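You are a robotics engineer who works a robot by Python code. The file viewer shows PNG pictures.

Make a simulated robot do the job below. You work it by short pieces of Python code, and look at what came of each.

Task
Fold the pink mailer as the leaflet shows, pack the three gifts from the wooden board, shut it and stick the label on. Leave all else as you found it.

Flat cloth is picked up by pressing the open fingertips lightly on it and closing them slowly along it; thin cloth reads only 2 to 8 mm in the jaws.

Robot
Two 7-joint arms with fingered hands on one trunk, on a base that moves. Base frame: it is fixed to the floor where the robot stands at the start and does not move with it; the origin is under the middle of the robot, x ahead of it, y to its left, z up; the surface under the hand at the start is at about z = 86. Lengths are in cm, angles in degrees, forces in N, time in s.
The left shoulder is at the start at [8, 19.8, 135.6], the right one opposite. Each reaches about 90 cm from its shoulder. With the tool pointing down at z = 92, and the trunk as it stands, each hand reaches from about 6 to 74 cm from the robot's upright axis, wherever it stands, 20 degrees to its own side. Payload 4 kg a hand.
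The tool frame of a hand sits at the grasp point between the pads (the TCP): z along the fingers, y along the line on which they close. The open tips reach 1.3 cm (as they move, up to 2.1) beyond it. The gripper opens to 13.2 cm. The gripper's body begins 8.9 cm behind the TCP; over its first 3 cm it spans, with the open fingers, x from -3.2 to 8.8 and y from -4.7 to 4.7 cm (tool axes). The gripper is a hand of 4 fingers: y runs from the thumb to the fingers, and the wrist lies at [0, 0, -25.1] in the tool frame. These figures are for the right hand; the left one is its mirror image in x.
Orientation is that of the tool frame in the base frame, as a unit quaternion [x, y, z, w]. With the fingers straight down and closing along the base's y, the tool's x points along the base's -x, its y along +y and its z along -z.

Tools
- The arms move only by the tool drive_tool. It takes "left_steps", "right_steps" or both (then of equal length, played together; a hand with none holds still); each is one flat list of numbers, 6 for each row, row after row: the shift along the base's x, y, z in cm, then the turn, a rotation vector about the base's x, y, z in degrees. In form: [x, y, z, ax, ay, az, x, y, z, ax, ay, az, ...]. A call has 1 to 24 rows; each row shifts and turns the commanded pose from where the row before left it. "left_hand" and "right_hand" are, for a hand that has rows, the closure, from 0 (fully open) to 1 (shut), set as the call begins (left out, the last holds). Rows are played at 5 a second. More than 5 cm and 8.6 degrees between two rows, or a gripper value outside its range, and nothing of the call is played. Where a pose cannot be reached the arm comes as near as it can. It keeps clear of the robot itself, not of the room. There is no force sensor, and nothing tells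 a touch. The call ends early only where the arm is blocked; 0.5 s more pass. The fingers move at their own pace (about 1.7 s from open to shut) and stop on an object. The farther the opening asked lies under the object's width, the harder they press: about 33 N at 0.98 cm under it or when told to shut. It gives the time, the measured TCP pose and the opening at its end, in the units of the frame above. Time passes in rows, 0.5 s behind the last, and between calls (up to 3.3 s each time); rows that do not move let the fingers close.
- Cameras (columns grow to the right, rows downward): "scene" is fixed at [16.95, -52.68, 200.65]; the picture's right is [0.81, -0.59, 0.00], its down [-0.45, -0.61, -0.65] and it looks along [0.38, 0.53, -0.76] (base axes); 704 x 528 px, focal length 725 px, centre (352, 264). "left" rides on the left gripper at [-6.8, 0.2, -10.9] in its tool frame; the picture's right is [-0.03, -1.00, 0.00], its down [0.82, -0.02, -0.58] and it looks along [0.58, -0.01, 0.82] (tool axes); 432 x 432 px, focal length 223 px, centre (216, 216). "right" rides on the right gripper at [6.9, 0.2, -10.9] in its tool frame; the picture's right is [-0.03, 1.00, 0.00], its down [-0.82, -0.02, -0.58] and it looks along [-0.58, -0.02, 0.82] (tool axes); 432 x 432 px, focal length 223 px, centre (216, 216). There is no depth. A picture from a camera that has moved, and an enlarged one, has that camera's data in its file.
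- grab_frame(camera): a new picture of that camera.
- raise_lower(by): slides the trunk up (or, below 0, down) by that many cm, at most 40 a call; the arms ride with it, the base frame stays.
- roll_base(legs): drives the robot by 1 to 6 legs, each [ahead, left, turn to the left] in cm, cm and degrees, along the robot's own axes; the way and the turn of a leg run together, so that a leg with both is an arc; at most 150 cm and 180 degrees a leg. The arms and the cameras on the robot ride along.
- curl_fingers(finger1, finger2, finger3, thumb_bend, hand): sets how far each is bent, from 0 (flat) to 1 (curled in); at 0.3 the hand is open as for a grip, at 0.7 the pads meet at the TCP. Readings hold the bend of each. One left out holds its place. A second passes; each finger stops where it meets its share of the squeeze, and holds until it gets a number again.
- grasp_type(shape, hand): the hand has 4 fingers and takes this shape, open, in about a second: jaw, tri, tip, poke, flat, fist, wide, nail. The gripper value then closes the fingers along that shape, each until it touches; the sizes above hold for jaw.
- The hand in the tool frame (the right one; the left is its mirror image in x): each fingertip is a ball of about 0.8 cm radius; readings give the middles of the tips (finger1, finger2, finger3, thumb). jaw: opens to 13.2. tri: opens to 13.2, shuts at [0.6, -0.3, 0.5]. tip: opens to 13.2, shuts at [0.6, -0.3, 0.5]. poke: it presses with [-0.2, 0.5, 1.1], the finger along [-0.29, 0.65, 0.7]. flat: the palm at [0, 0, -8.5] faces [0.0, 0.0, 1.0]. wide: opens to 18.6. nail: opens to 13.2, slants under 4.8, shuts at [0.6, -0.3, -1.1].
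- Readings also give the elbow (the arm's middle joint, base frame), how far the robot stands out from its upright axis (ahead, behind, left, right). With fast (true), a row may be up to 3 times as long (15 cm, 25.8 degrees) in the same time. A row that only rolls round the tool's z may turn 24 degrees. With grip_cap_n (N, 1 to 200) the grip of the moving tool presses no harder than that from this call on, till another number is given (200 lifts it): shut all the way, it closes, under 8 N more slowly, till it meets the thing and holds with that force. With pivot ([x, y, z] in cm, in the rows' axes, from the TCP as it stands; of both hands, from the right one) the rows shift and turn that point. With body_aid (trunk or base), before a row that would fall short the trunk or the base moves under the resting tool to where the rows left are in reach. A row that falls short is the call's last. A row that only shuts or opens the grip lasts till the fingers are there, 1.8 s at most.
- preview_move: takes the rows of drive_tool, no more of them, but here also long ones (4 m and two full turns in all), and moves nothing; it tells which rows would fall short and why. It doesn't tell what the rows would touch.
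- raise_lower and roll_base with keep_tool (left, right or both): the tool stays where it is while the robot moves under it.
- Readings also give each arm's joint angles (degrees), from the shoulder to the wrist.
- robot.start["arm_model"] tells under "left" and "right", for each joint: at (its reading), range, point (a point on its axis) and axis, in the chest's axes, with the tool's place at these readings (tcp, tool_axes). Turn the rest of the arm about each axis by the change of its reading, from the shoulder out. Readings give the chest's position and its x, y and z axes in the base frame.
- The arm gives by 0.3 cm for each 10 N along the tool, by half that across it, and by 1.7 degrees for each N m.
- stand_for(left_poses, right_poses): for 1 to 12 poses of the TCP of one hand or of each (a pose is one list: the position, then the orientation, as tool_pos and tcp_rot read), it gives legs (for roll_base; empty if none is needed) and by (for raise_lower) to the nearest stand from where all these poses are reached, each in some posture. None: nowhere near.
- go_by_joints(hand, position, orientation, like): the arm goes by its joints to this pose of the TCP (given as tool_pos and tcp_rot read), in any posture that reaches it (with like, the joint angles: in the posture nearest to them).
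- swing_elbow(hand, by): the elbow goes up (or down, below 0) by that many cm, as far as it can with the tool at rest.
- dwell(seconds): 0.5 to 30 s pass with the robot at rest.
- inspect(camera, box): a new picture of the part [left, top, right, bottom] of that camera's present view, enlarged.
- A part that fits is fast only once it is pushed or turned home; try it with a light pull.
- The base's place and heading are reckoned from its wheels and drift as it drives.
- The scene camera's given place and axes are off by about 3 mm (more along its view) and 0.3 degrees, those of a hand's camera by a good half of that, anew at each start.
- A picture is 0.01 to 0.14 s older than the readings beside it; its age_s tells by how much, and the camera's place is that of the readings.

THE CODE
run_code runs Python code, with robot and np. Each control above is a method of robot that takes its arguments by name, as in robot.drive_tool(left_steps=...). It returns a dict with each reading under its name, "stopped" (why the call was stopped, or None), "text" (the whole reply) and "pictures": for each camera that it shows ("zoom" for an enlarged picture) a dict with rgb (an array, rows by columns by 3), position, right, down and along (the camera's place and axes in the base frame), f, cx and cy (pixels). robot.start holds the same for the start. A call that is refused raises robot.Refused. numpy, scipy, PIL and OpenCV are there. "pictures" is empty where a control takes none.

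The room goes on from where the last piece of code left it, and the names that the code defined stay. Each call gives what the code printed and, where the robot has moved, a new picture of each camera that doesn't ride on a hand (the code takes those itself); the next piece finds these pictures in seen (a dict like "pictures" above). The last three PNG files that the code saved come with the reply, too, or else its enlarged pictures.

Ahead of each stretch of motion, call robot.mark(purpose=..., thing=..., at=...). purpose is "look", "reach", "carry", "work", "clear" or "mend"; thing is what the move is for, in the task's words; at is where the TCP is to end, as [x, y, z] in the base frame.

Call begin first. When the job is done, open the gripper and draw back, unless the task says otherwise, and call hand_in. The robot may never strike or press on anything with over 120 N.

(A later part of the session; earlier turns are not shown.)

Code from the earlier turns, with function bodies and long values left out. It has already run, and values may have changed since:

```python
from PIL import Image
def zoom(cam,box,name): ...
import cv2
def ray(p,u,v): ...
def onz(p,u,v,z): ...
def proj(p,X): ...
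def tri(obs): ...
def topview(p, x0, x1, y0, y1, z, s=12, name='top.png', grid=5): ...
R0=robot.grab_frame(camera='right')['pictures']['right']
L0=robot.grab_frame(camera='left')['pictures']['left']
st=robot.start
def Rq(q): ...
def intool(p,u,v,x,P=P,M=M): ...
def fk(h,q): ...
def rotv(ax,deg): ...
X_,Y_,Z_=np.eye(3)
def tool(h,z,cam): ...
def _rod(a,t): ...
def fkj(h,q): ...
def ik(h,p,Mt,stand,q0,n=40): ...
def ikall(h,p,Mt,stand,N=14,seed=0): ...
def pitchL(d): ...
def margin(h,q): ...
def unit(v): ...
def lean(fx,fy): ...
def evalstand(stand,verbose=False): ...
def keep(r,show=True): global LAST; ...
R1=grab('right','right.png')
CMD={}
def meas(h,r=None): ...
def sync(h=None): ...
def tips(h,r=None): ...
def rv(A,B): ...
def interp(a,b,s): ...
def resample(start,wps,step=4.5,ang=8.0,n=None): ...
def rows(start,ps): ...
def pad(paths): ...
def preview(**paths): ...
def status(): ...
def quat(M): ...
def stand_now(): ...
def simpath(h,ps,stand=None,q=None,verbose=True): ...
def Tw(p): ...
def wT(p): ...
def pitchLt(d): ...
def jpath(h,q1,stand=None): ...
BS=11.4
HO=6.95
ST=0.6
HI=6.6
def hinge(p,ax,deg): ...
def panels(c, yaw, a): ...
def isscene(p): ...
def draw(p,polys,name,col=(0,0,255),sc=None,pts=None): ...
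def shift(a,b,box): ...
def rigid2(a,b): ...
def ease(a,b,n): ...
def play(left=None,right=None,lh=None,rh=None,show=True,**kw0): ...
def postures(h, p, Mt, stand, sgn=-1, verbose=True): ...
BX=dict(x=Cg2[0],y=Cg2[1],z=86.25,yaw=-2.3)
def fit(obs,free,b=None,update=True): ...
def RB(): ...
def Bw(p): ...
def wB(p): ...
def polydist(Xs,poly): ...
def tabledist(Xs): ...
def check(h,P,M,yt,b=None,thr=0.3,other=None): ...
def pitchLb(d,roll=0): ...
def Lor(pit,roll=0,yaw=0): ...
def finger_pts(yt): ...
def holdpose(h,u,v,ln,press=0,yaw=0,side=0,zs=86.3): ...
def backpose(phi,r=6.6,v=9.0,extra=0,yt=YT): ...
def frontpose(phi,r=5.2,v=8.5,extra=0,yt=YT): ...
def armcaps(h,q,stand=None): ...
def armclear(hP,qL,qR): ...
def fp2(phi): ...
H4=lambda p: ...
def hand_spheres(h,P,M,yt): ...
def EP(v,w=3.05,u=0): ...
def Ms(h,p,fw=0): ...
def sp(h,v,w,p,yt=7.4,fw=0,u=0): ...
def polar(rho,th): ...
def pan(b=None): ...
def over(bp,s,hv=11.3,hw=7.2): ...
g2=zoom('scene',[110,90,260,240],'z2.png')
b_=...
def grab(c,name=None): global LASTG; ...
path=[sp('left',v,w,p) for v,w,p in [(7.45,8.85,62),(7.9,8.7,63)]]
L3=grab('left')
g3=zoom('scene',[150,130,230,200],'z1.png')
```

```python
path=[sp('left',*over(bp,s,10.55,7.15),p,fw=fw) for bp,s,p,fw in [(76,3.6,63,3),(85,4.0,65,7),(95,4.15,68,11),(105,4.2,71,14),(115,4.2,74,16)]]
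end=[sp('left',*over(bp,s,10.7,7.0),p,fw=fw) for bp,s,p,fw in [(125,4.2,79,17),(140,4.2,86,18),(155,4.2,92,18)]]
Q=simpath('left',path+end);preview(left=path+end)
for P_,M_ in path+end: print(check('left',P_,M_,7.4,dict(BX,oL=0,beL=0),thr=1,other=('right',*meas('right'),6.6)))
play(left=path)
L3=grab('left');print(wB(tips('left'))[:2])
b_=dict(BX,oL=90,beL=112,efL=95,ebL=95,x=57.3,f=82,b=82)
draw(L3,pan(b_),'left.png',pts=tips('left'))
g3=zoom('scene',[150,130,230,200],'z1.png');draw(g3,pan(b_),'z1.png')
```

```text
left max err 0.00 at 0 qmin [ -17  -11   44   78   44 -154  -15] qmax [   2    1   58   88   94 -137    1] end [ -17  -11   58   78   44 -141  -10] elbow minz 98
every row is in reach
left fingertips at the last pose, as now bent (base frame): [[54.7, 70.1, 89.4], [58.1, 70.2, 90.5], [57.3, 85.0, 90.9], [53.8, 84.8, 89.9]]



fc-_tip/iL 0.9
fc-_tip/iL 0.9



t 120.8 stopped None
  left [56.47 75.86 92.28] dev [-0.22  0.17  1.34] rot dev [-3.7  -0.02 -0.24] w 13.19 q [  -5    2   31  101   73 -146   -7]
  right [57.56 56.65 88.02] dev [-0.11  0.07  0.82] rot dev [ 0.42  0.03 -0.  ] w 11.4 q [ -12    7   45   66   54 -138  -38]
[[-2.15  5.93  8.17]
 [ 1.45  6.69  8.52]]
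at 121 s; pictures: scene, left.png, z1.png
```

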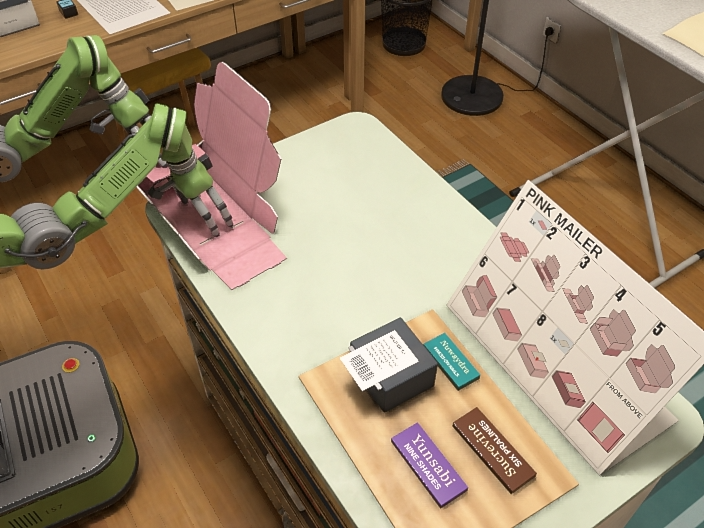

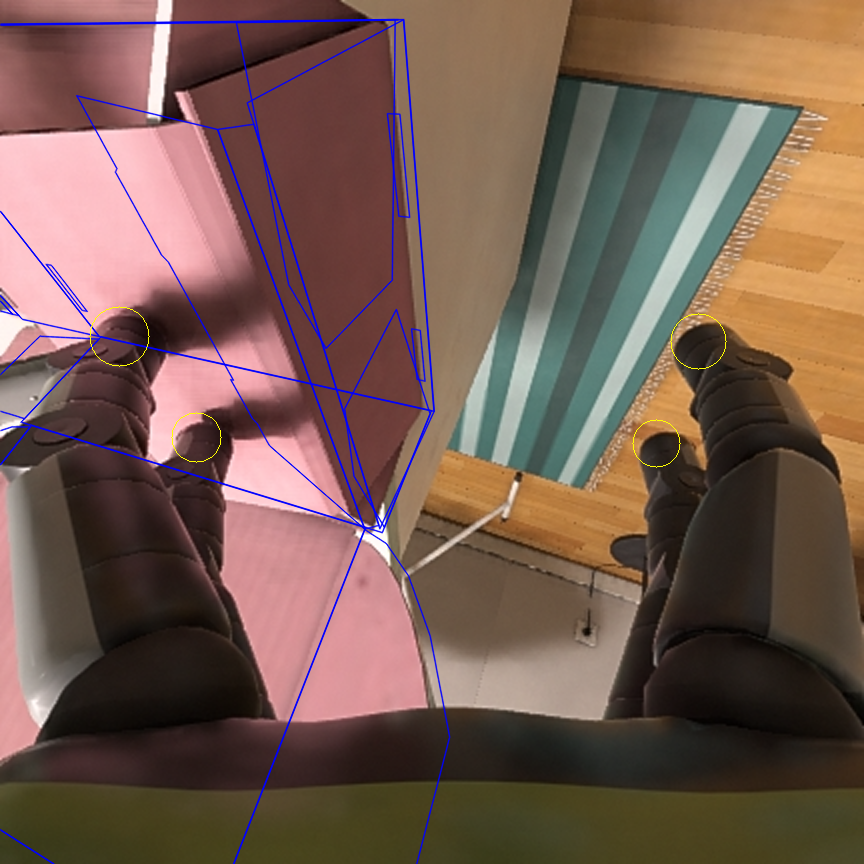

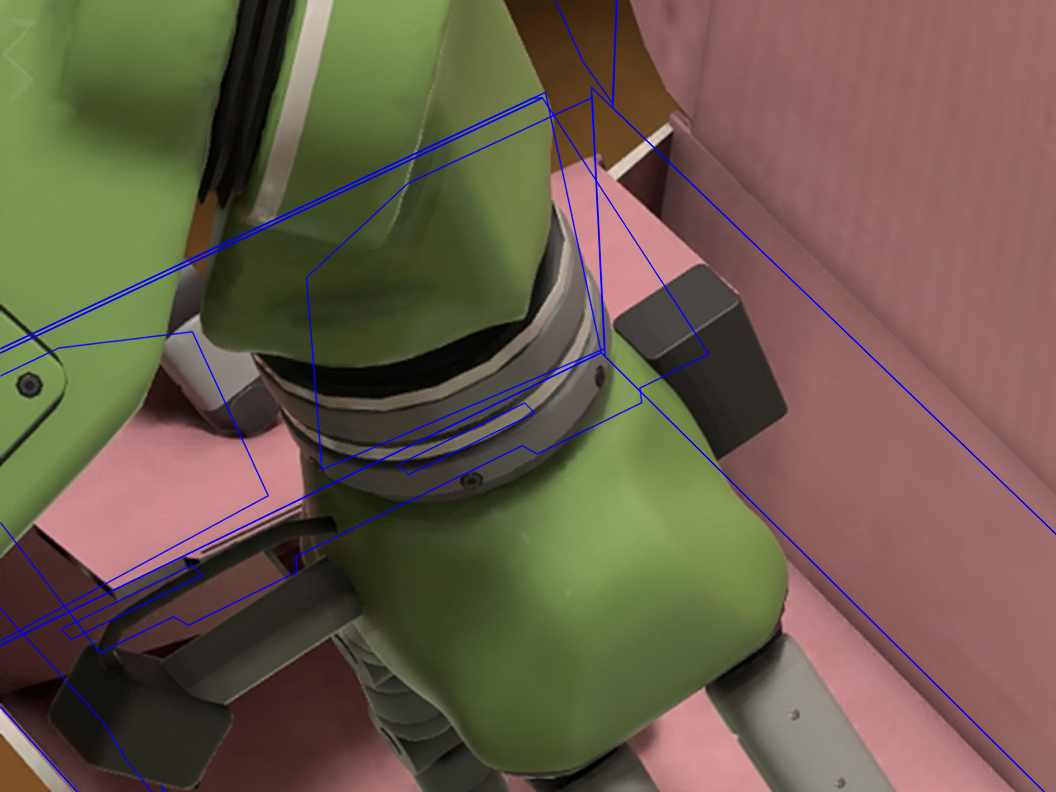

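```python
# calibrate the left camera from the four open fingertips in an early picture
def camtool(p,P,M): return M.T@(p['position']-P),M.T@np.array([p['right'],p['down'],p['along']]).T
r=robot.grab_frame(camera='left');print([k for k in r.keys()][:8])
print(camtool(r['pictures']['left'],*meas('left')))
ct,cR=camtool(L0,np.array(st['left_tool_pos']),Rq(st['left_tcp_rot']));print(ct,cR)
Lt=dict(L0,position=ct,right=cR[:,0],down=cR[:,1],along=cR[:,2])
tp=np.array([[-1.8,7.4,.52],[1.8,7.4,.52],[1.8,-7.4,.52],[-1.8,-7.4,.52]])
def tipdraw(p,pt,tp,name):
    im=cv2.resize(p['rgb'],None,fx=4,fy=4,interpolation=cv2.INTER_CUBIC)
    for X in tp:
        a=np.linspace(0,2*np.pi,60);d=X-pt['position'];D_=np.linalg.norm(d);d=d/D_;e1=unit(np.cross(d,[0,1,0]));e2=np.cross(d,e1);th=np.arcsin(.8/D_)
        S=pt['position']+10*(np.cos(th)*d+np.sin(th)*(np.outer(np.cos(a),e1)+np.outer(np.sin(a),e2)))
        cv2.polylines(im,[np.round((proj(pt,S)*4-.5)*8).astype(np.int32)],True,(255,255,0),1,cv2.LINE_AA,3)
    return np.hstack([im[560:1020,180:560],im[560:1020,1190:1570]])
ctR,cRR=camtool(R0,np.array(st['right_tool_pos']),Rq(st['right_tcp_rot']))
Rt=dict(R0,position=ctR,right=cRR[:,0],down=cRR[:,1],along=cRR[:,2]);print(ctR,cRR)
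Image.fromarray(np.vstack([tipdraw(L0,Lt,tp,''),tipdraw(R1,Rt,tp,'')])).save('z1.png')
Image.fromarray(L3['rgb']).resize((1296,1296),Image.BICUBIC).crop((0,0,900,900)).point(lambda v:int(255*(v/255)**.7)).save('z2.png')
```

```text
['stopped', 'text', 'taken', 'pictures']
(array([ -6.74,   0.13, -11.02]), array([[-0.02,  0.82,  0.58],
       [-1.  , -0.02, -0.02],
       [-0.  , -0.58,  0.82]]))
[ -6.9    0.02 -11.09] [[-0.03  0.82  0.58]
 [-1.   -0.02 -0.01]
 [ 0.   -0.58  0.82]]
[  6.73   0.21 -10.89] [[-0.02 -0.82 -0.58]
 [ 1.   -0.02 -0.02]
 [ 0.   -0.58  0.82]]
at 121 s; pictures: z1.png, z2.png
```

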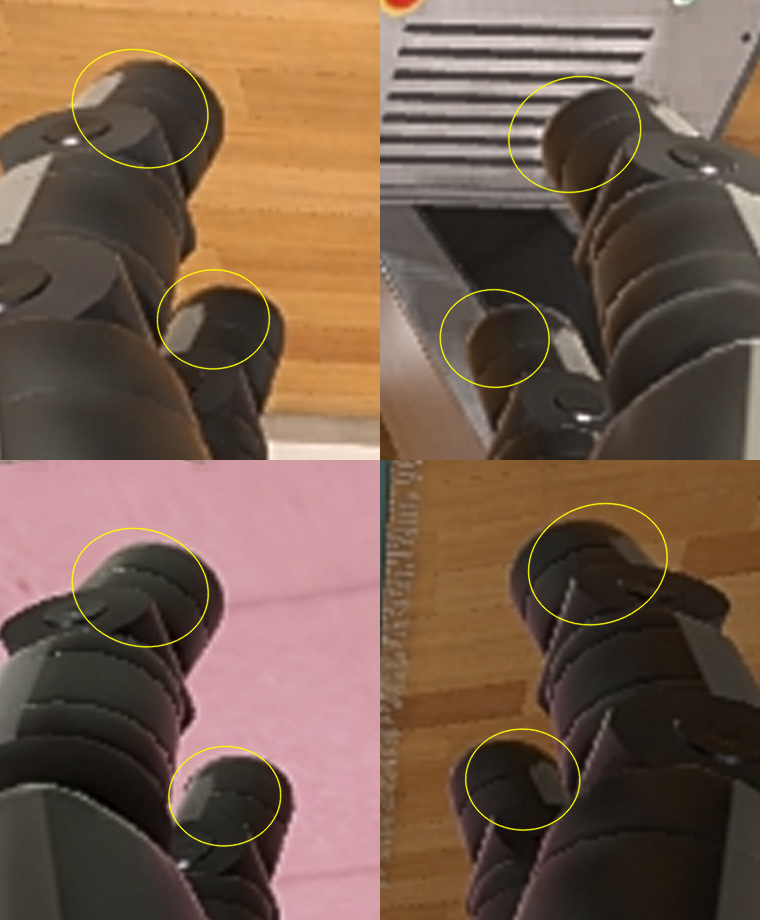

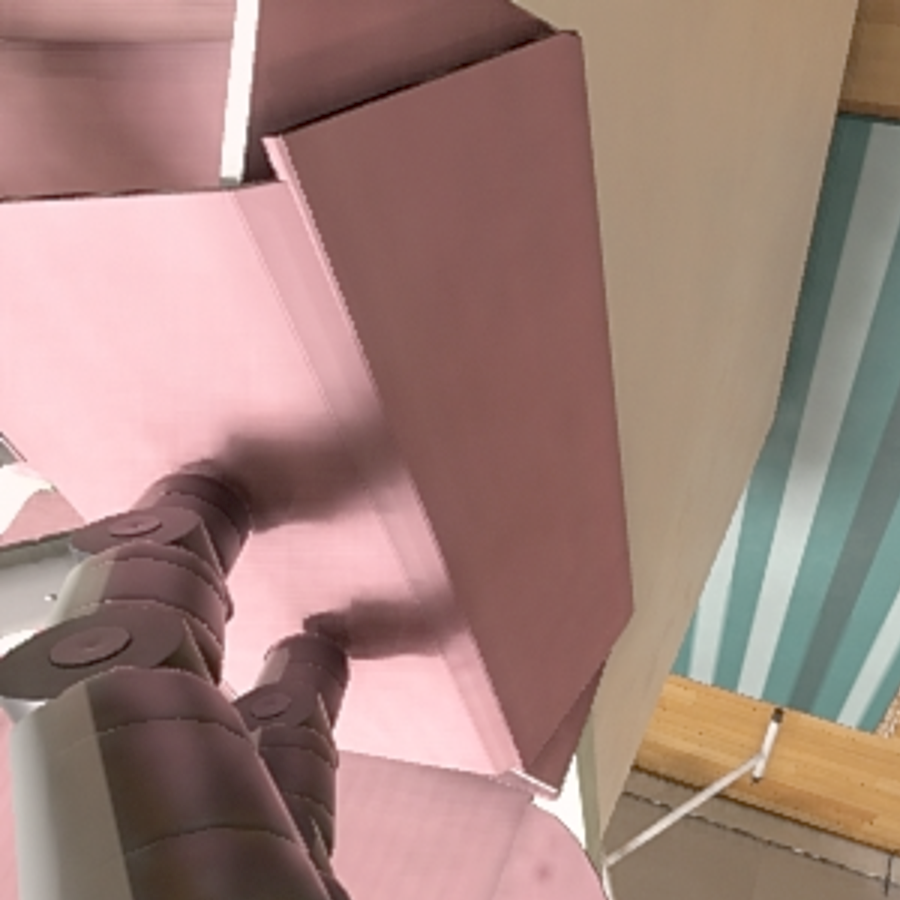

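```python
b_=dict(BX,oL=100,beL=80,dsL=30,efL=125,ebL=125)
b_=fit([(L3,'oL',3,180,92),(L3,'oL',2,352,510),(L3,'oL',0,385,22),(L3,'oL',1,421,408),(L3,'iL',(0,11),10,134),(L3,'efL',(1,2),154,120),(L3,'efL',(1,2),164,5),(L3,'b',2,368,530),(g3,'iL',(1,2),700,255),(g3,'iL',11,115,590),(g3,'efL',(3,4),290,580),(g3,'ebL',(1,2),615,170),(g3,'b',2,678,118)],['x','y','yaw','oL','beL','f','efL','b','ebL'],b=b_,update=False)
P,M=CMD['left']
back=[sp('left',v,w,p,fw=fw) for v,w,p,fw in [(6.6,7.6,71,15),(7.2,9.0,67,13),(8.6,10.3,62,11),(10.4,11.2,57,9),(12.2,11.7,52,7)]]
robot.mark(purpose='mend',thing='left side wall of the pink mailer',at=[float(x) for x in back[-1][0]])
play(left=back)
L3=grab('left');print(wB(tips('left'))[:2])
b2=dict(b_,oL=75,beL=50,dsL=20,efL=85,ebL=85)
draw(L3,pan(b2),'left.png',pts=tips('left'))
g3=zoom('scene',[140,120,240,210],'z1.png');draw(g3,pan(b2),'z1.png')
```

```text
{'x': 57.14, 'y': 61.13, 'yaw': 1.86, 'oL': 95.29, 'beL': 77.21, 'f': 72.37, 'efL': 121.04, 'b': 71.37, 'ebL': 123.83} res [ -0.7   8.4  -8.4   7.2  -9.2  -0.6  -6.7  -0.7  -8.   -1.6   1.8  -1.5   2.6  -1.4  -5.4  -0.3   0.7  -0.   -2.4 -16.3]
t 122.3 stopped None
  left [56.5  80.31 94.07] dev [-0.02 -0.11  0.25] rot dev [-0.08 -0.26  0.2 ] w 13.13 q [  13   -1   40   89  104 -150   -8]
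  right [57.53 56.69 87.92] dev [-0.14  0.11  0.72] rot dev [-0.25  0.12 -0.17] w 11.49 q [ -12    7   45   66   53 -139  -38]
[[-1.78 12.35 11.29]
 [ 1.78 12.05 12.1 ]]
at 122 s; pictures: scene, left.png, z1.png
```

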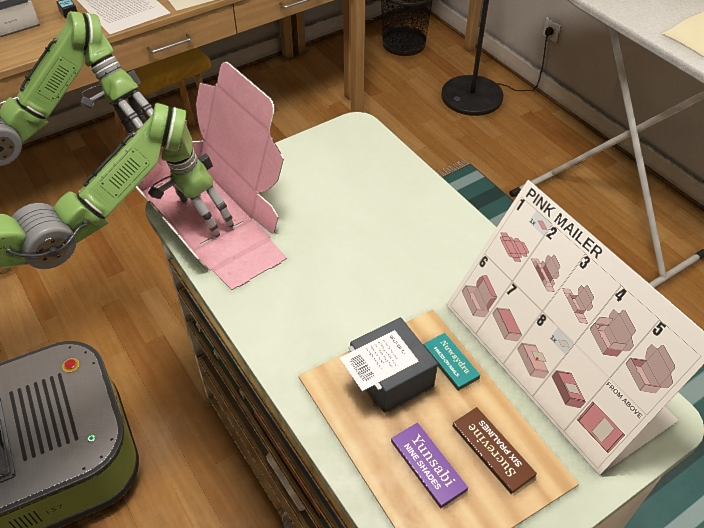

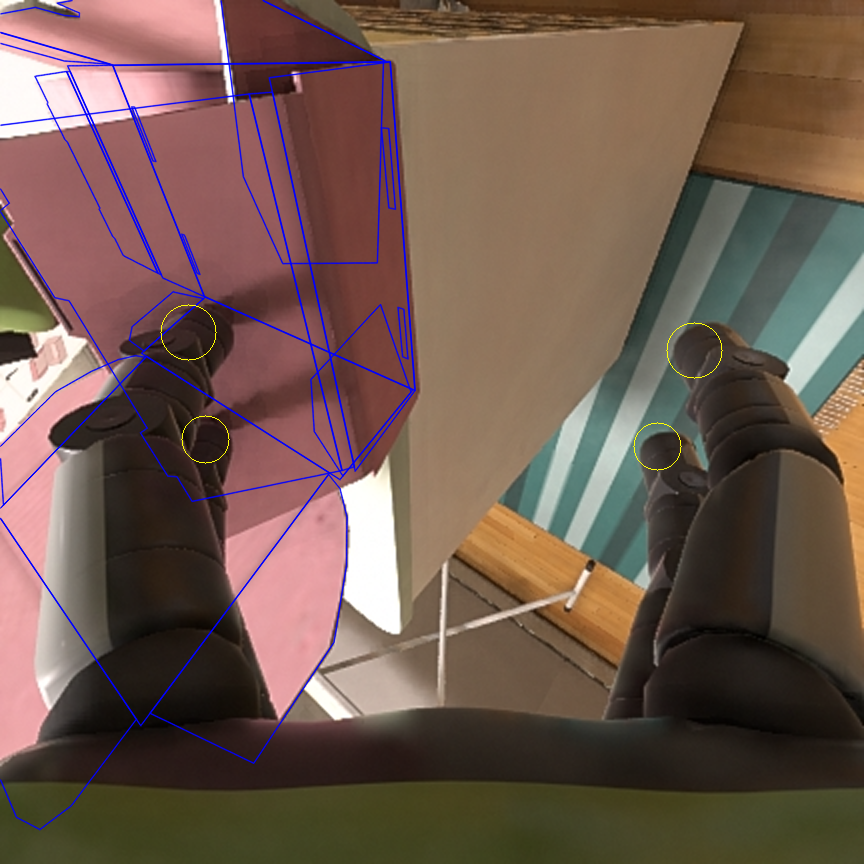

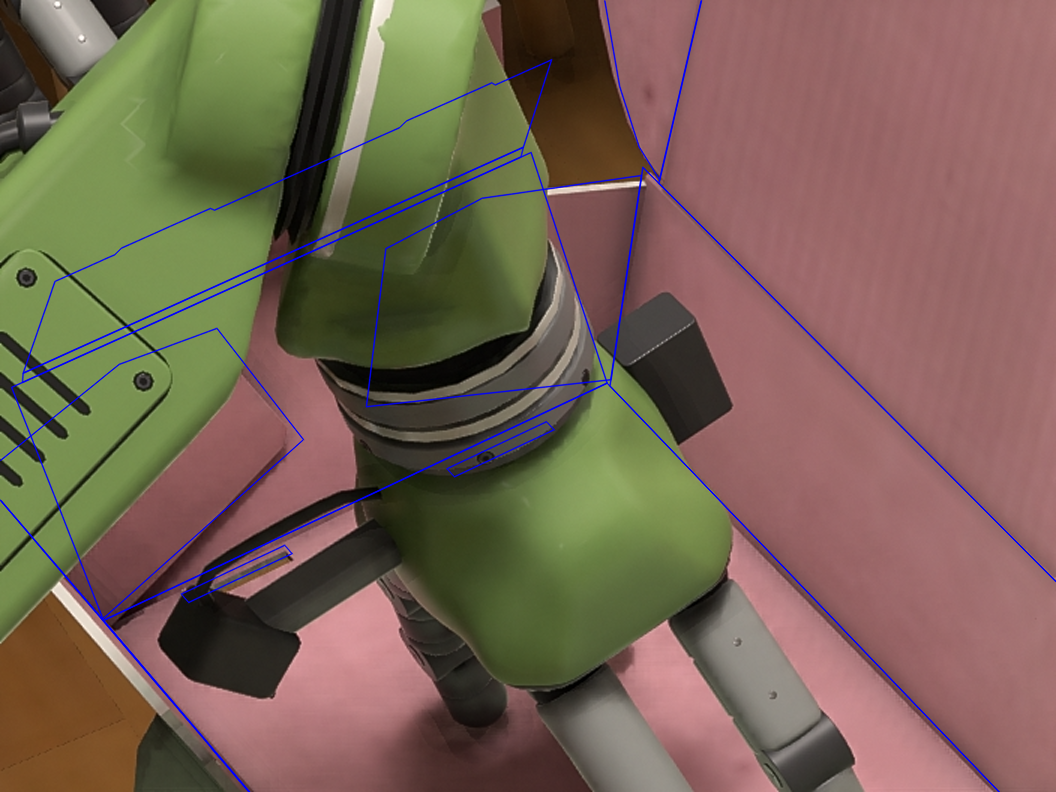

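```python
BX.update({k:b_[k] for k in ['x','y','yaw','f','b']});BX.update(oL=65,beL=50,dsL=20,efL=83,ebL=83)
def pan(b=None):
    b=dict(b or BX)
    for k in 'LR':
        if b.get('be'+k) is not None:
            i_=b.get('c2'+k,5);b['s'+k]=b['be'+k]-i_;b['i'+k]=i_
    return panels([b['x'],b['y'],b['z']],b['yaw'],b)
g4=zoom('scene',[100,60,320,295],'z2.png')
fit([(L3,'oL',3,297,73),(L3,'oL',2,376,473),(L3,'oL',0,394,62),(L3,'oL',1,416,392),(L3,'iL',(0,11),3,139),(L3,'iL',(1,2),235,533),(L3,'iL',(9,8),30,272),(L3,'efL',(1,2),230,100),(L3,'f',7,222,0),(g3,'efL',4,290,447),(g3,'ebL',(1,2),560,191),(g3,'b',2,650,173),(g3,'slotL-1',(0,1),250,572),(g3,'slotL-1',0,290,555)],['x','y','oL','beL','f','efL','b','ebL'])
draw(L3,pan(),'left.png',pts=tips('left'));draw(g4,pan(),'z2.png')
print(wB(tips('left'))[:2],wB(pan()['oL'])[2],wB(pan()['iL'])[[1,2]],wB(pan()['efL']))
```

```text
{'x': 57.09, 'y': 61.12, 'oL': 67.18, 'beL': 40.5, 'f': 77.11, 'efL': 79.37, 'b': 69.29, 'ebL': 90.92} res [ 3.1  1.2 -3.2  1.5 -4.1 -2.1 -1.1 -2.3 -4.6  0.8 -1.3 11.2 -9.6  0.7  6.1 -5.   0.  -0.6 -5.8  1.5  0.3 -0.3]
[[-2.1  13.27 11.29]
 [ 1.46 13.05 12.1 ]] [ 7.45 14.09  6.41] [[ 7.15 13.96  6.99]
 [ 6.85 11.96 13.28]] [[-7.49 11.25  0.19]
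 [-8.9  11.25  6.34]
 [-4.58 12.07  7.07]
 [-1.91 12.53  6.4 ]
 [-0.84 12.53  1.72]]
at 122 s; pictures: left.png, z2.png
```

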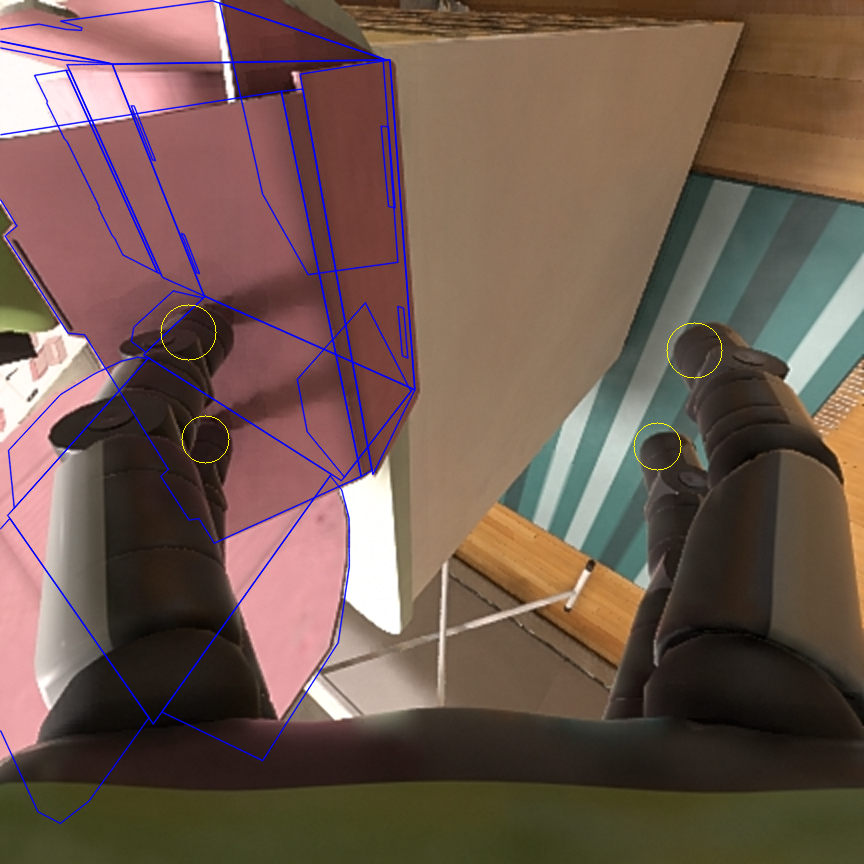

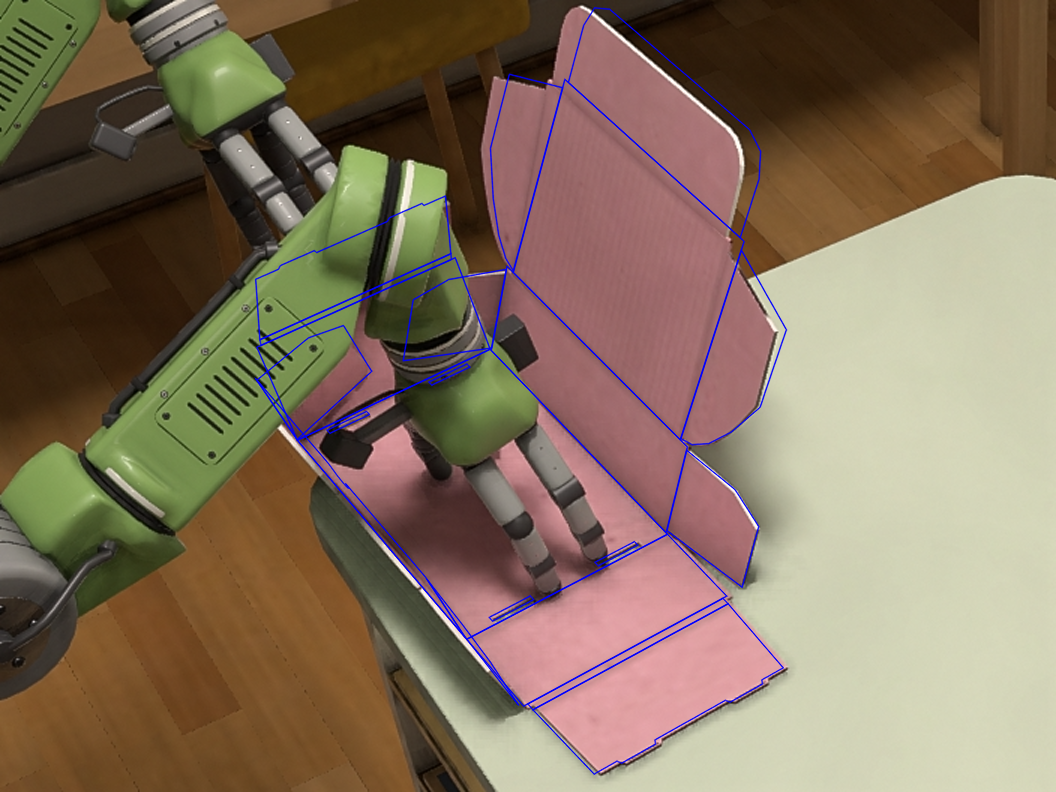

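```python
def chain(al,bp,s1,c2=0):
    a=np.radians(al);b=np.radians(bp);h=np.array([BS+HO*np.cos(a),HO*np.sin(a)])
    d=np.array([-np.sin(b),np.cos(b)]);n=np.array([np.cos(b),np.sin(b)])
    b1=np.radians(bp-c2);h2=h+ST*np.array([-np.sin(b1),np.cos(b1)])
    return h2+(s1-ST)*d+.85*n
def spf(h,v,w,p,fw,yt=7.4,u=-1.0):
    s=1 if h=='left' else -1;M=Ms(h,p,fw)
    up_=RB()@np.array([0,-s*np.sin(np.radians(p)),np.cos(np.radians(p))])
    sy=1 if M[:,1]@up_>0 else -1
    return Bw([u,s*v,w])-M@np.array([-1.8*s,sy*yt,.5]),M
print(chain(67,17.7,5.1),spf('left',*chain(67,17.7,5.1),52,7,u=-1.9)[0]-CMD['left'][0])
path=[spf('left',*chain(al,bp,s1),p,fw,u=-1.8) for al,bp,s1,p,fw in [(70,25,5.15,52,7),(73,34,5.1,53,7),(76,43,5.0,54,7),(78,52,4.9,56,7),(79,60,4.8,58,8)]]
robot.mark(purpose='work',thing='left side wall of the pink mailer',at=[float(x) for x in Bw([0,10.9,3])])
P,M=CMD['right']
play(left=path,right=[(P+[0,0,-.25],M)])
L3=grab('left');print(wB(tips('left'))[:2])
b2=dict(BX,oL=79,beL=71,efL=88,ebL=88,f=73)
draw(L3,pan(b2),'left.png',pts=tips('left'))
g3=zoom('scene',[140,120,240,210],'z1.png');draw(g3,pan(b2),'z1.png')
```

```text
[13.37 11.51] [0.33 0.22 0.03]
t 124.0 stopped None
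  left [57.03 76.45 93.21] dev [-0.02 -0.21  0.21] rot dev [-0.26 -0.21 -0.12] w 13.21 q [   5    1   38   90   93 -147   -8]
  right [57.56 56.65 87.89] dev [-0.11  0.07  0.94] rot dev [ 0.08  0.13 -0.03] w 11.49 q [ -12    7   45   66   53 -138  -38]
[[-1.81  8.66 10.31]
 [ 1.73  8.75 10.62]]
at 124 s; pictures: scene, left.png, z1.png
```

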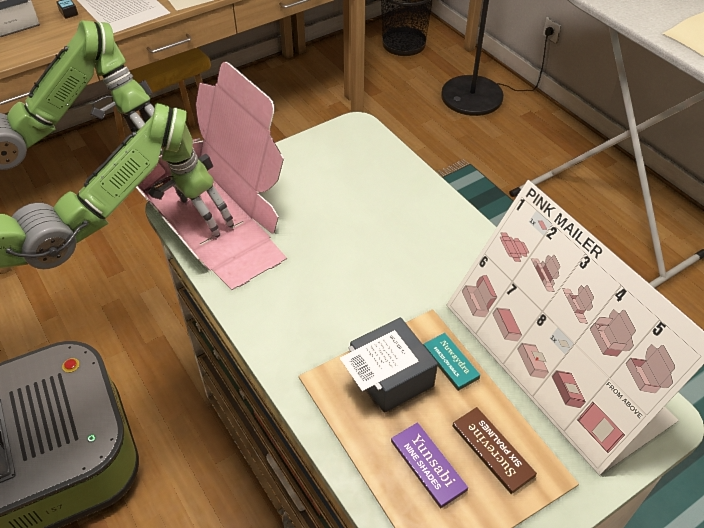

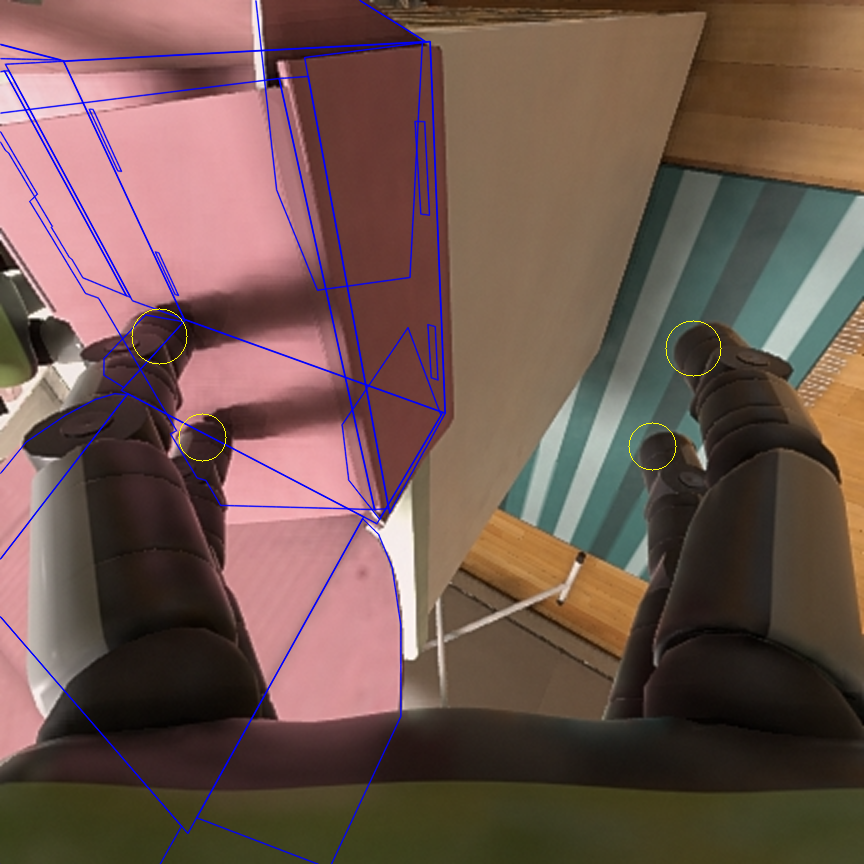

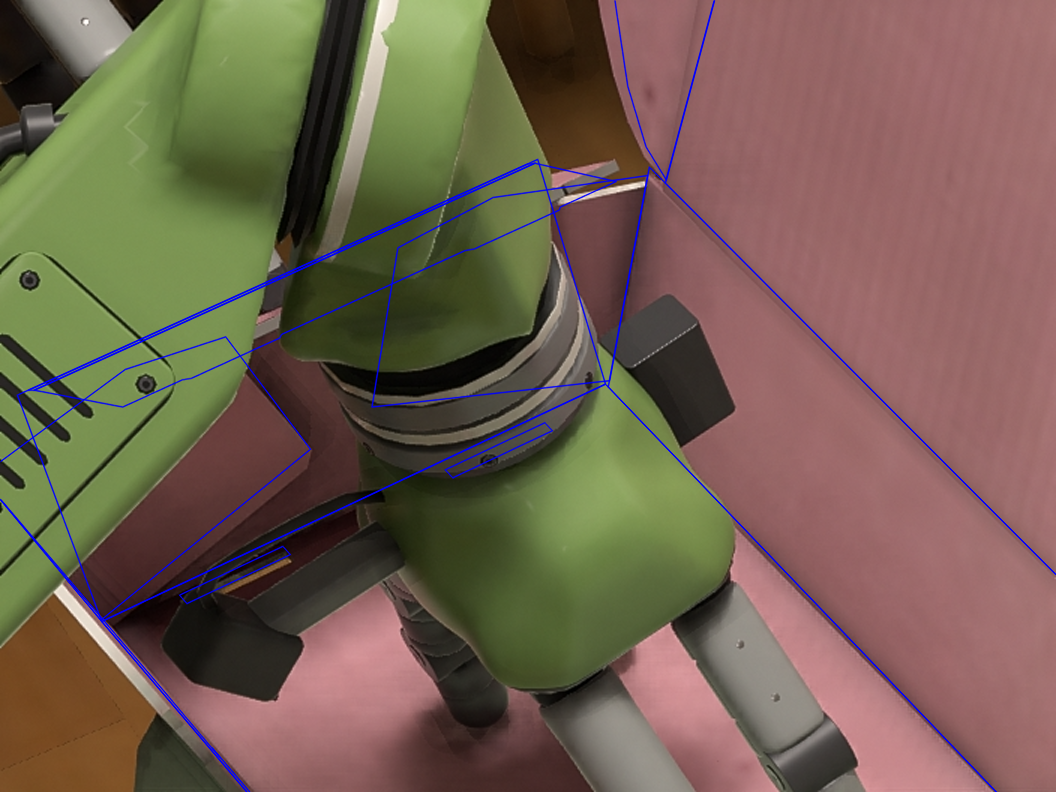

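```python
b2=fit([(L3,'oL',3,285,61),(L3,'oL',2,379,524),(L3,'oL',0,438,47),(L3,'oL',1,452,418),(L3,'iL',(0,11),3,124),(L3,'iL',(1,2),235,523),(L3,'iL',(9,8),20,270),(L3,'efL',(1,2),262,85),(L3,'efL',(1,2),257,3),(g3,'efL',4,308,468),(g3,'ebL',(1,2),565,202),(g3,'b',2,650,173),(g3,'iL',2,615,165)],['x','y','oL','beL','f','efL','b','ebL'],b=b2,update=False)
print(wB(pan(b2)['oL'])[2],wB(pan(b2)['efL'])[2],wB(pan(b2)['ebL'])[2])
path=[spf('left',*chain(al,bp,s1),p,fw,u=-1.8) for al,bp,s1,p,fw in [(82,66,4.45,59,8),(82,73,4.35,61,9),(82,80,4.25,62,10)]]
play(left=path)
L3=grab('left');print(wB(tips('left'))[:2])
b2=dict(BX,oL=85,beL=80,efL=92,ebL=92,f=75)
draw(L3,pan(b2),'left.png',pts=tips('left'))
g3=zoom('scene',[140,120,240,210],'z1.png');draw(g3,pan(b2),'z1.png')
```

```text
{'x': 57.15, 'y': 61.33, 'oL': 85.24, 'beL': 57.91, 'f': 71.07, 'efL': 95.5, 'b': 68.92, 'ebL': 105.58} res [ -2.1   1.8  -0.8 -13.5  -2.   -2.9  -3.4  -2.6  -7.2  -5.8   7.9  -2.6   0.7  12.5  -9.7   0.   -1.1 -11.1  -0.6  -8.7]
[ 7.51 12.19  6.93] [-5.22 11.03  7.35] [ 5.76 10.26  7.37]
t 125.1 stopped None
  left [57.16 76.08 92.44] dev [ 0.06 -0.15  0.41] rot dev [-0.77 -0.15  0.13] w 13.21 q [   2    1   36   92   87 -145  -10]
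  right [57.56 56.67 87.9 ] dev [-0.11  0.09  0.95] rot dev [0.18 0.13 0.09] w 11.48 q [ -12    7   45   66   53 -138  -38]
[[-1.8   7.9   9.37]
 [ 1.84  8.19  9.49]]
at 125 s; pictures: scene, left.png, z1.png
```

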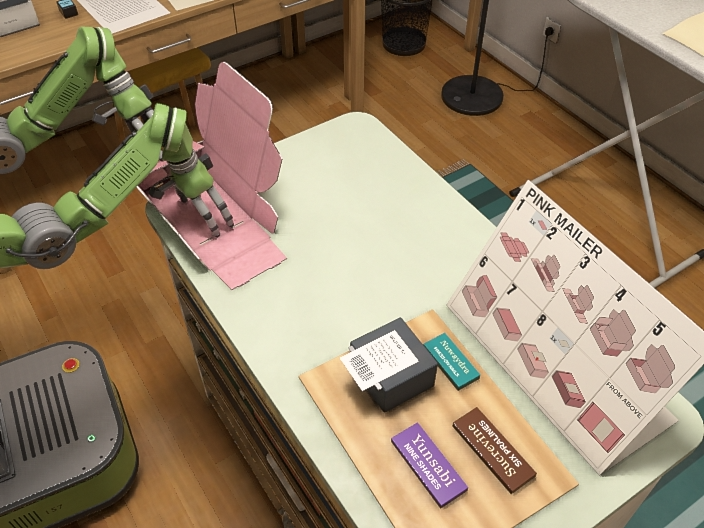

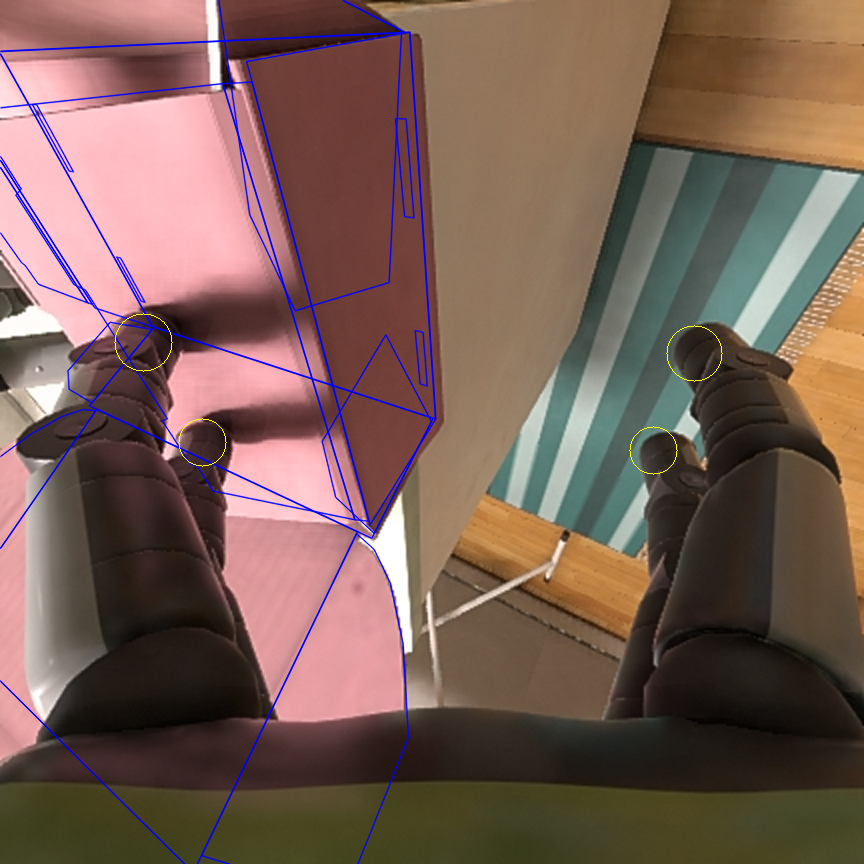

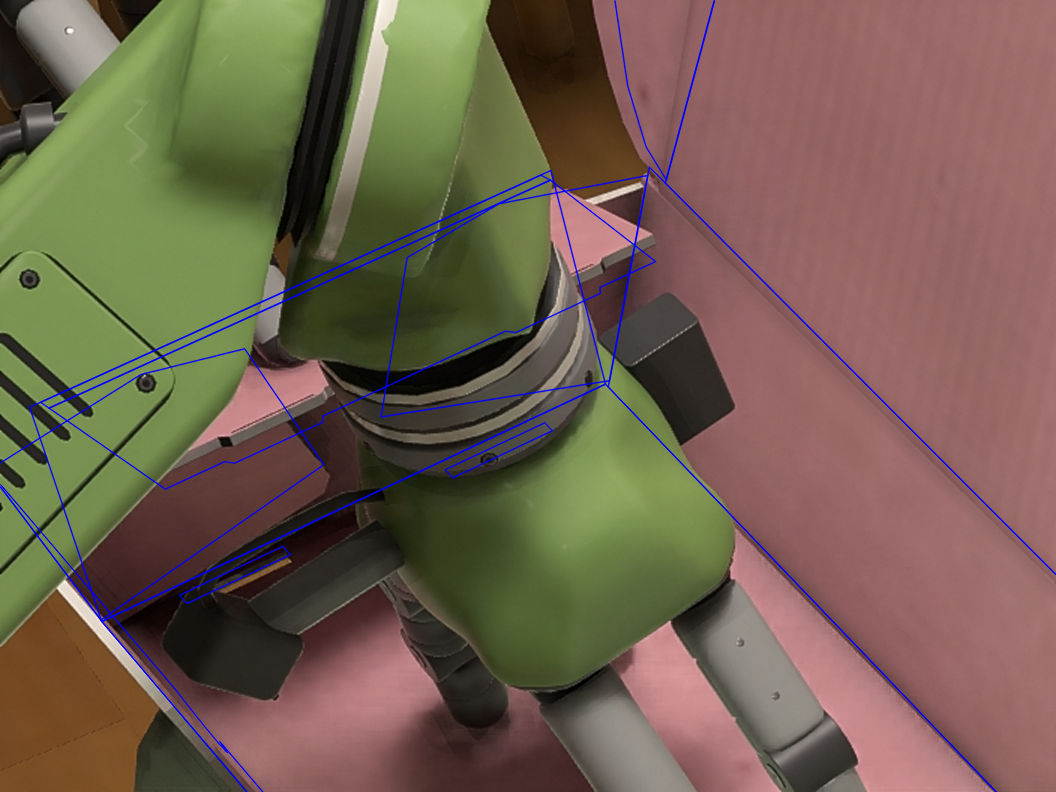

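```python
def edge(al,bp,th,c2=0):
    a=np.radians(al);b=np.radians(bp);t=np.radians(th);h=np.array([BS+HO*np.cos(a),HO*np.sin(a)])
    b1=np.radians(bp-c2);e=h+ST*np.array([-np.sin(b1),np.cos(b1)])+HI*np.array([-np.sin(b),np.cos(b)])
    return e+.88*np.array([-np.sin(t),np.cos(t)])
pts=[((7.75,10.2),58,8),((7.2,10.95),53,6),((6.4,11.5),49,4),((5.6,11.95),46,3),((4.9,11.95),44,2),((4.5,11.6),44,2)]
path=[spf('left',*p,pt,fw,u=-1.75) for p,pt,fw in pts]
for P_,M_ in path+[spf('left',*edge(80,95,25),48,2,u=-1.75)]: print(check('left',P_,M_,7.4,dict(BX,oL=88,beL=55),thr=.6,other=('right',*meas('right'),6.6)))
print(edge(92,55,25),edge(82,62,25),edge(80,80,25),edge(80,95,25))
play(left=path)
L3=grab('left');print(wB(tips('left'))[:2])
b2=dict(BX,oL=88,beL=58,efL=95,ebL=95,f=73)
draw(L3,pan(b2),'left.png',pts=tips('left'))
g3=zoom('scene',[140,120,240,210],'z1.png');draw(g3,pan(b2),'z1.png')
```

```text
fo+_shaft/iL 0.5, fo+_tip/iL -0.3, fc+_shaft/iL 0.1, fc+_tip/iL -0.7
fo+_tip/iL -0.1, fc+_shaft/iL 0.4, fc+_tip/iL -0.4
fo+_shaft/iL 0.5, fo+_tip/iL -0.2, fc+_shaft/iL 0.3, fc+_tip/iL -0.5
fo+_shaft/iL 0.4, fo+_tip/iL 0.0, fc+_shaft/iL 0.3, fc+_tip/iL -0.2
fo+_shaft/iL 0.4, fo+_tip/iL 0.4, fc+_shaft/iL 0.3, fc+_tip/iL 0.3
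fo+_shaft/iL 0.3, fo+_tip/iL 0.6, fc+_shaft/iL 0.2, fc+_tip/iL 0.6
fo+_shaft/iL -0.5, fc+_shaft/iL -0.6
[ 4.89 11.87] [ 5.64 11.06] [5.14 8.89] [5.06 7.01]
t 126.8 stopped None
  left [56.62 71.2  93.24] dev [-0.37  0.08  0.3 ] rot dev [ 0.18 -0.43  0.05] w 13.2 q [   4    4   32   86   96 -133  -14]
  right [57.56 56.64 87.92] dev [-0.11  0.06  0.97] rot dev [ 0.08  0.02 -0.03] w 11.42 q [ -12    7   45   66   53 -138  -38]
[[-2.12  4.58 11.89]
 [ 1.46  4.51 11.95]]
at 127 s; pictures: scene, left.png, z1.png
```

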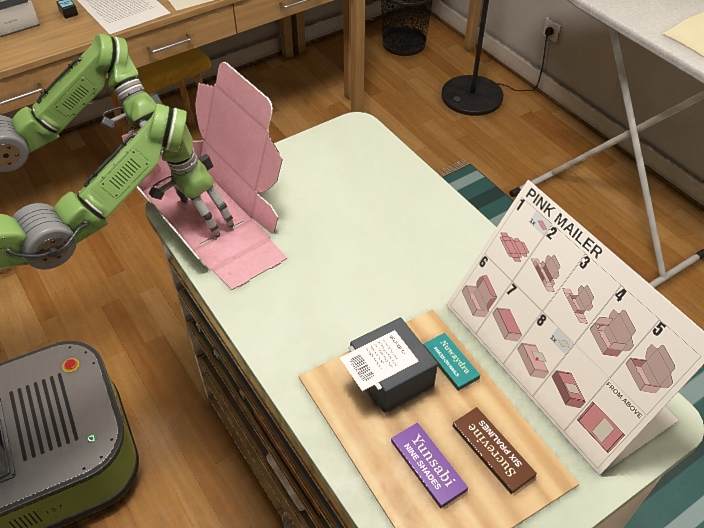

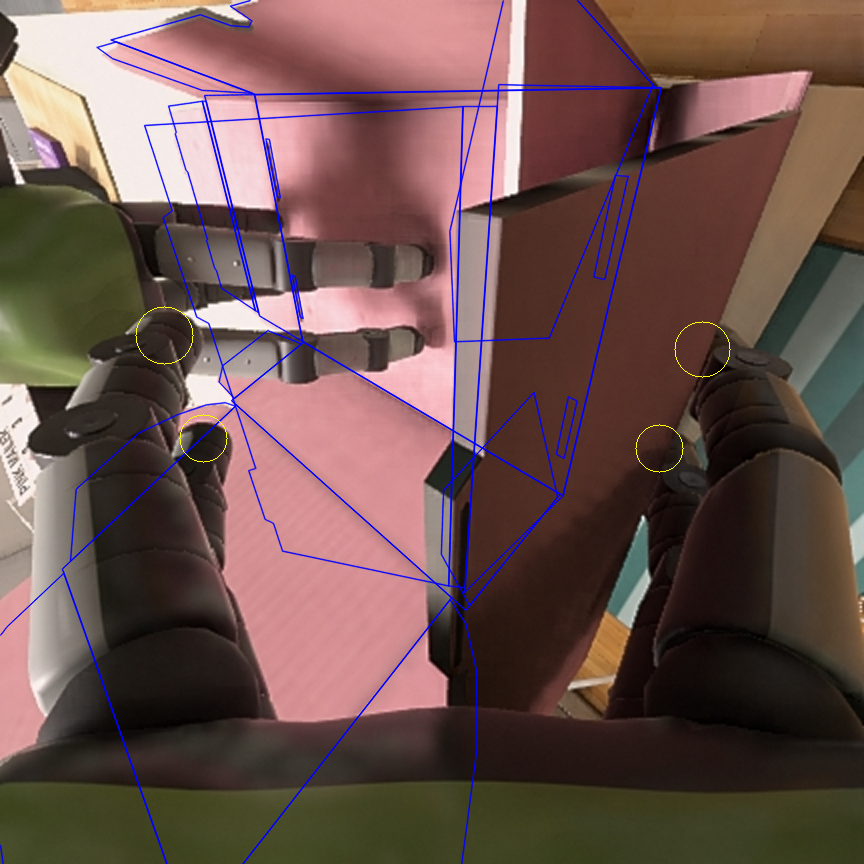

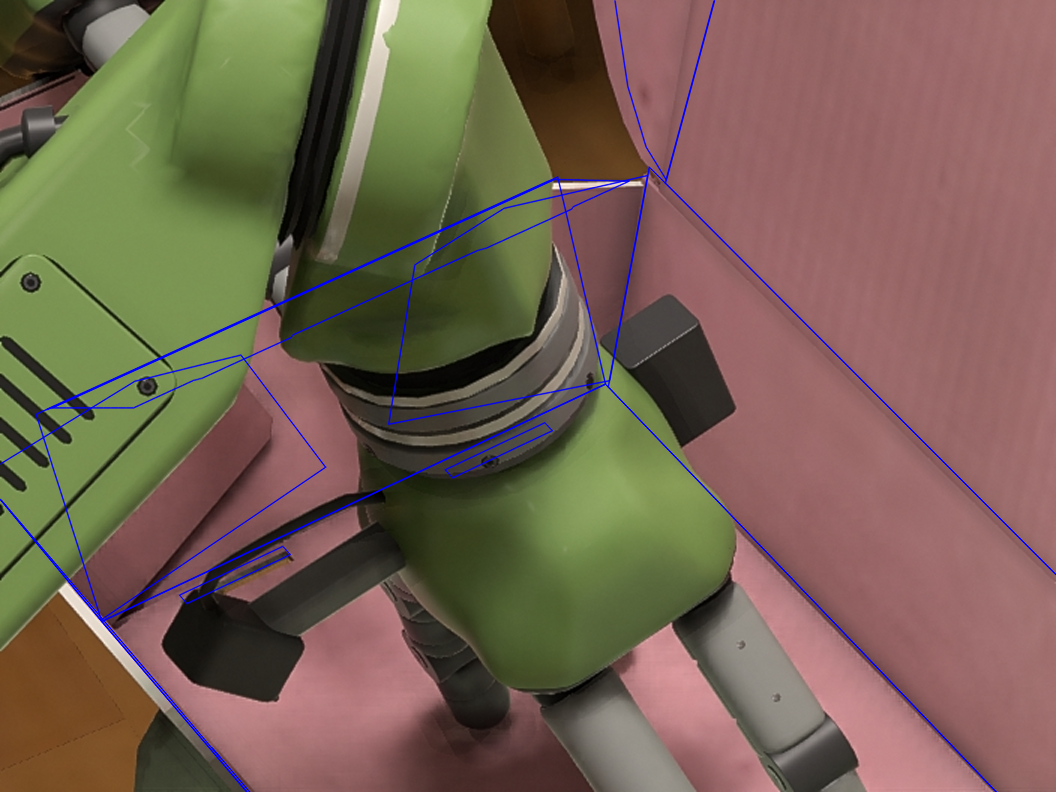

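```python
def Ror(pit,yaw=0): return RB()@rotv(Z_,yaw)@rotv(X_,-pit)@tool('right',[0,1,0],[0,0,1])
print(Ror(23)[:,2],Ror(23,-12)[:,2])
LP=[('hold',)+holdpose('left',-1.2,2.7,10),('flap0',)+spf('left',19,9.5,42,8),('flap1',)+spf('left',12,11.5,48,8),('flap2',)+spf('left',6.5,8,65,12),('flap3',)+spf('left',7.5,3.5,88,16),('pinch',)+spf('left',9.9,2.5,90,14,yt=1.2)]
RP=[('pre',Bw([0,-20,12]),Ror(30,-12)),('ear0',Bw([-.3,-19,3.2]),Ror(23,-12)),('ear1',Bw([0,-14.5,3.2]),Ror(23)),('ear2',Bw([0,-8,3.2]),Ror(23)),('press',Bw([0,-9,9]),Ror(12))]
def evalstand(stand,verbose=False):
    tot=[]
    for h,PP,q in [('left',LP,np.array([0,0,40,80,60,-140,-20.])),('right',RP,np.array([10,0,30,70,110,-130,50.]))]:
        for nm,p,Mt in PP:
            q,e,ps=ik(h,p,Mt,stand,q,40);tot.append(e)
            if verbose: print(h,nm,round(e,2),np.round(q).astype(int),'elbow',ps[3])
    return np.array(tot)
for x,y,hd in [(8,48,0),(8,54,0),(8,60,0),(4,54,0),(8,54,8)]:
    for z in [126,132,137]:
        print((x,y,hd,z),np.round(evalstand((x,y,hd,z)),1))
evalstand((7,55,0,132),True);
```

```text
[-0.03  0.92 -0.39] [ 0.16  0.91 -0.39]
(8, 48, 0, 126) [0. 0. 0. 0. 0. 0. 0. 0. 0. 0. 0.]
(8, 48, 0, 132) [0. 0. 0. 0. 0. 0. 0. 0. 0. 0. 0.]
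(8, 48, 0, 137) [0. 0. 0. 0. 0. 0. 0. 0. 0. 0. 0.]
(8, 54, 0, 126) [0. 0. 0. 0. 0. 0. 0. 0. 0. 0. 0.]
(8, 54, 0, 132) [0. 0. 0. 0. 0. 0. 0. 0. 0. 0. 0.]
(8, 54, 0, 137) [0. 0. 0. 0. 0. 0. 0. 0. 0. 0. 0.]
(8, 60, 0, 126) [0. 0. 0. 0. 0. 0. 0. 0. 0. 0. 0.]
(8, 60, 0, 132) [0. 0. 0. 0. 0. 0. 0. 0. 0. 0. 0.]
(8, 60, 0, 137) [0. 0. 0. 0. 0. 0. 0. 0. 0. 0. 0.]
(4, 54, 0, 126) [0. 0. 0. 0. 0. 0. 0. 0. 0. 0. 0.]
(4, 54, 0, 132) [0. 0. 0. 0. 0. 0. 0. 0. 0. 0. 0.]
(4, 54, 0, 137) [0. 0. 0. 0. 0. 0. 0. 0. 0. 0. 0.]
(8, 54, 8, 126) [0. 0. 0. 0. 0. 0. 0. 0. 0. 0. 0.]
(8, 54, 8, 132) [0. 0. 0. 0. 0. 0. 0. 0. 0. 0. 0.]
(8, 54, 8, 137) [0. 0. 0. 0. 0. 0. 0. 0. 0. 0. 0.]
left hold 0.0 [ -16   -4   36   83   46 -134  -23] elbow [ 25.13  71.86 102.96]
left flap0 0.0 [  36   12   38   46  111 -152  -51] elbow [ 30.07  85.91 107.77]
left flap1 0.0 [  28   -2   53   54  104 -148  -44] elbow [ 27.86  81.6  107.52]
left flap2 0.0 [  15  -13   53   73   79 -135  -46] elbow [ 24.53  77.4  105.26]
left flap3 0.0 [   3  -18   50   86   48 -127  -46] elbow [ 21.65  75.18 103.68]
left pinch 0.0 [  -4  -17   51   82   44 -127  -39] elbow [ 22.3   74.27 104.08]
right pre 0.0 [  22   -4   41   72  118 -141   66] elbow [ 26.06  30.87 104.17]
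right ear0 0.0 [  23    0   27   65  112 -128   42] elbow [ 25.07  31.11 101.94]
right ear1 0.0 [  15    8   26   56  115 -133   42] elbow [ 28.93  31.51 103.35]
right ear2 0.0 [   7    5   26   60  109 -122   39] elbow [ 27.78  33.74 102.62]
right press 0.0 [  10    4   29   59  124 -128   45] elbow [ 28.05  32.97 103.17]
at 127 s; pictures: none, as the robot has not moved
```

```python
status()
import inspect as _i
print(BX)
ps=grab('scene','s.png'); pl=grab('left','l.png'); pr=grab('right','r.png')
```

```text
t 126.8 stopped None
  left [56.62 71.2  93.24] dev [-0.37  0.08  0.3 ] rot dev [ 0.18 -0.43  0.05] w 13.2 q [   4    4   32   86   96 -133  -14]
  right [57.56 56.64 87.92] dev [-0.11  0.06  0.97] rot dev [ 0.08  0.02 -0.03] w 11.42 q [ -12    7   45   66   53 -138  -38]
{'x': np.float64(57.0874494546353), 'y': np.float64(61.12019351433895), 'z': 86.25, 'yaw': np.float64(1.857548101405341), 'b': np.float64(69.2866089351181), 'lid': np.float64(-4.705679390831491), 'ebL': np.float64(90.91731771309622), 'ebR': np.float64(-11.231716574408525), 'oL': np.float64(67.18434100128879), 'f': np.float64(77.11274229683039), 'efR': np.float64(-1.7515367392669547), 'efL': np.float64(79.37034915007187), 'sL': np.float64(-77.97555565815813), 'iL': np.float64(84.01305270661702), 'beL': np.float64(40.49634648143361), 'dsL': 20}
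at 127 s; pictures: s.png, l.png, r.png
```

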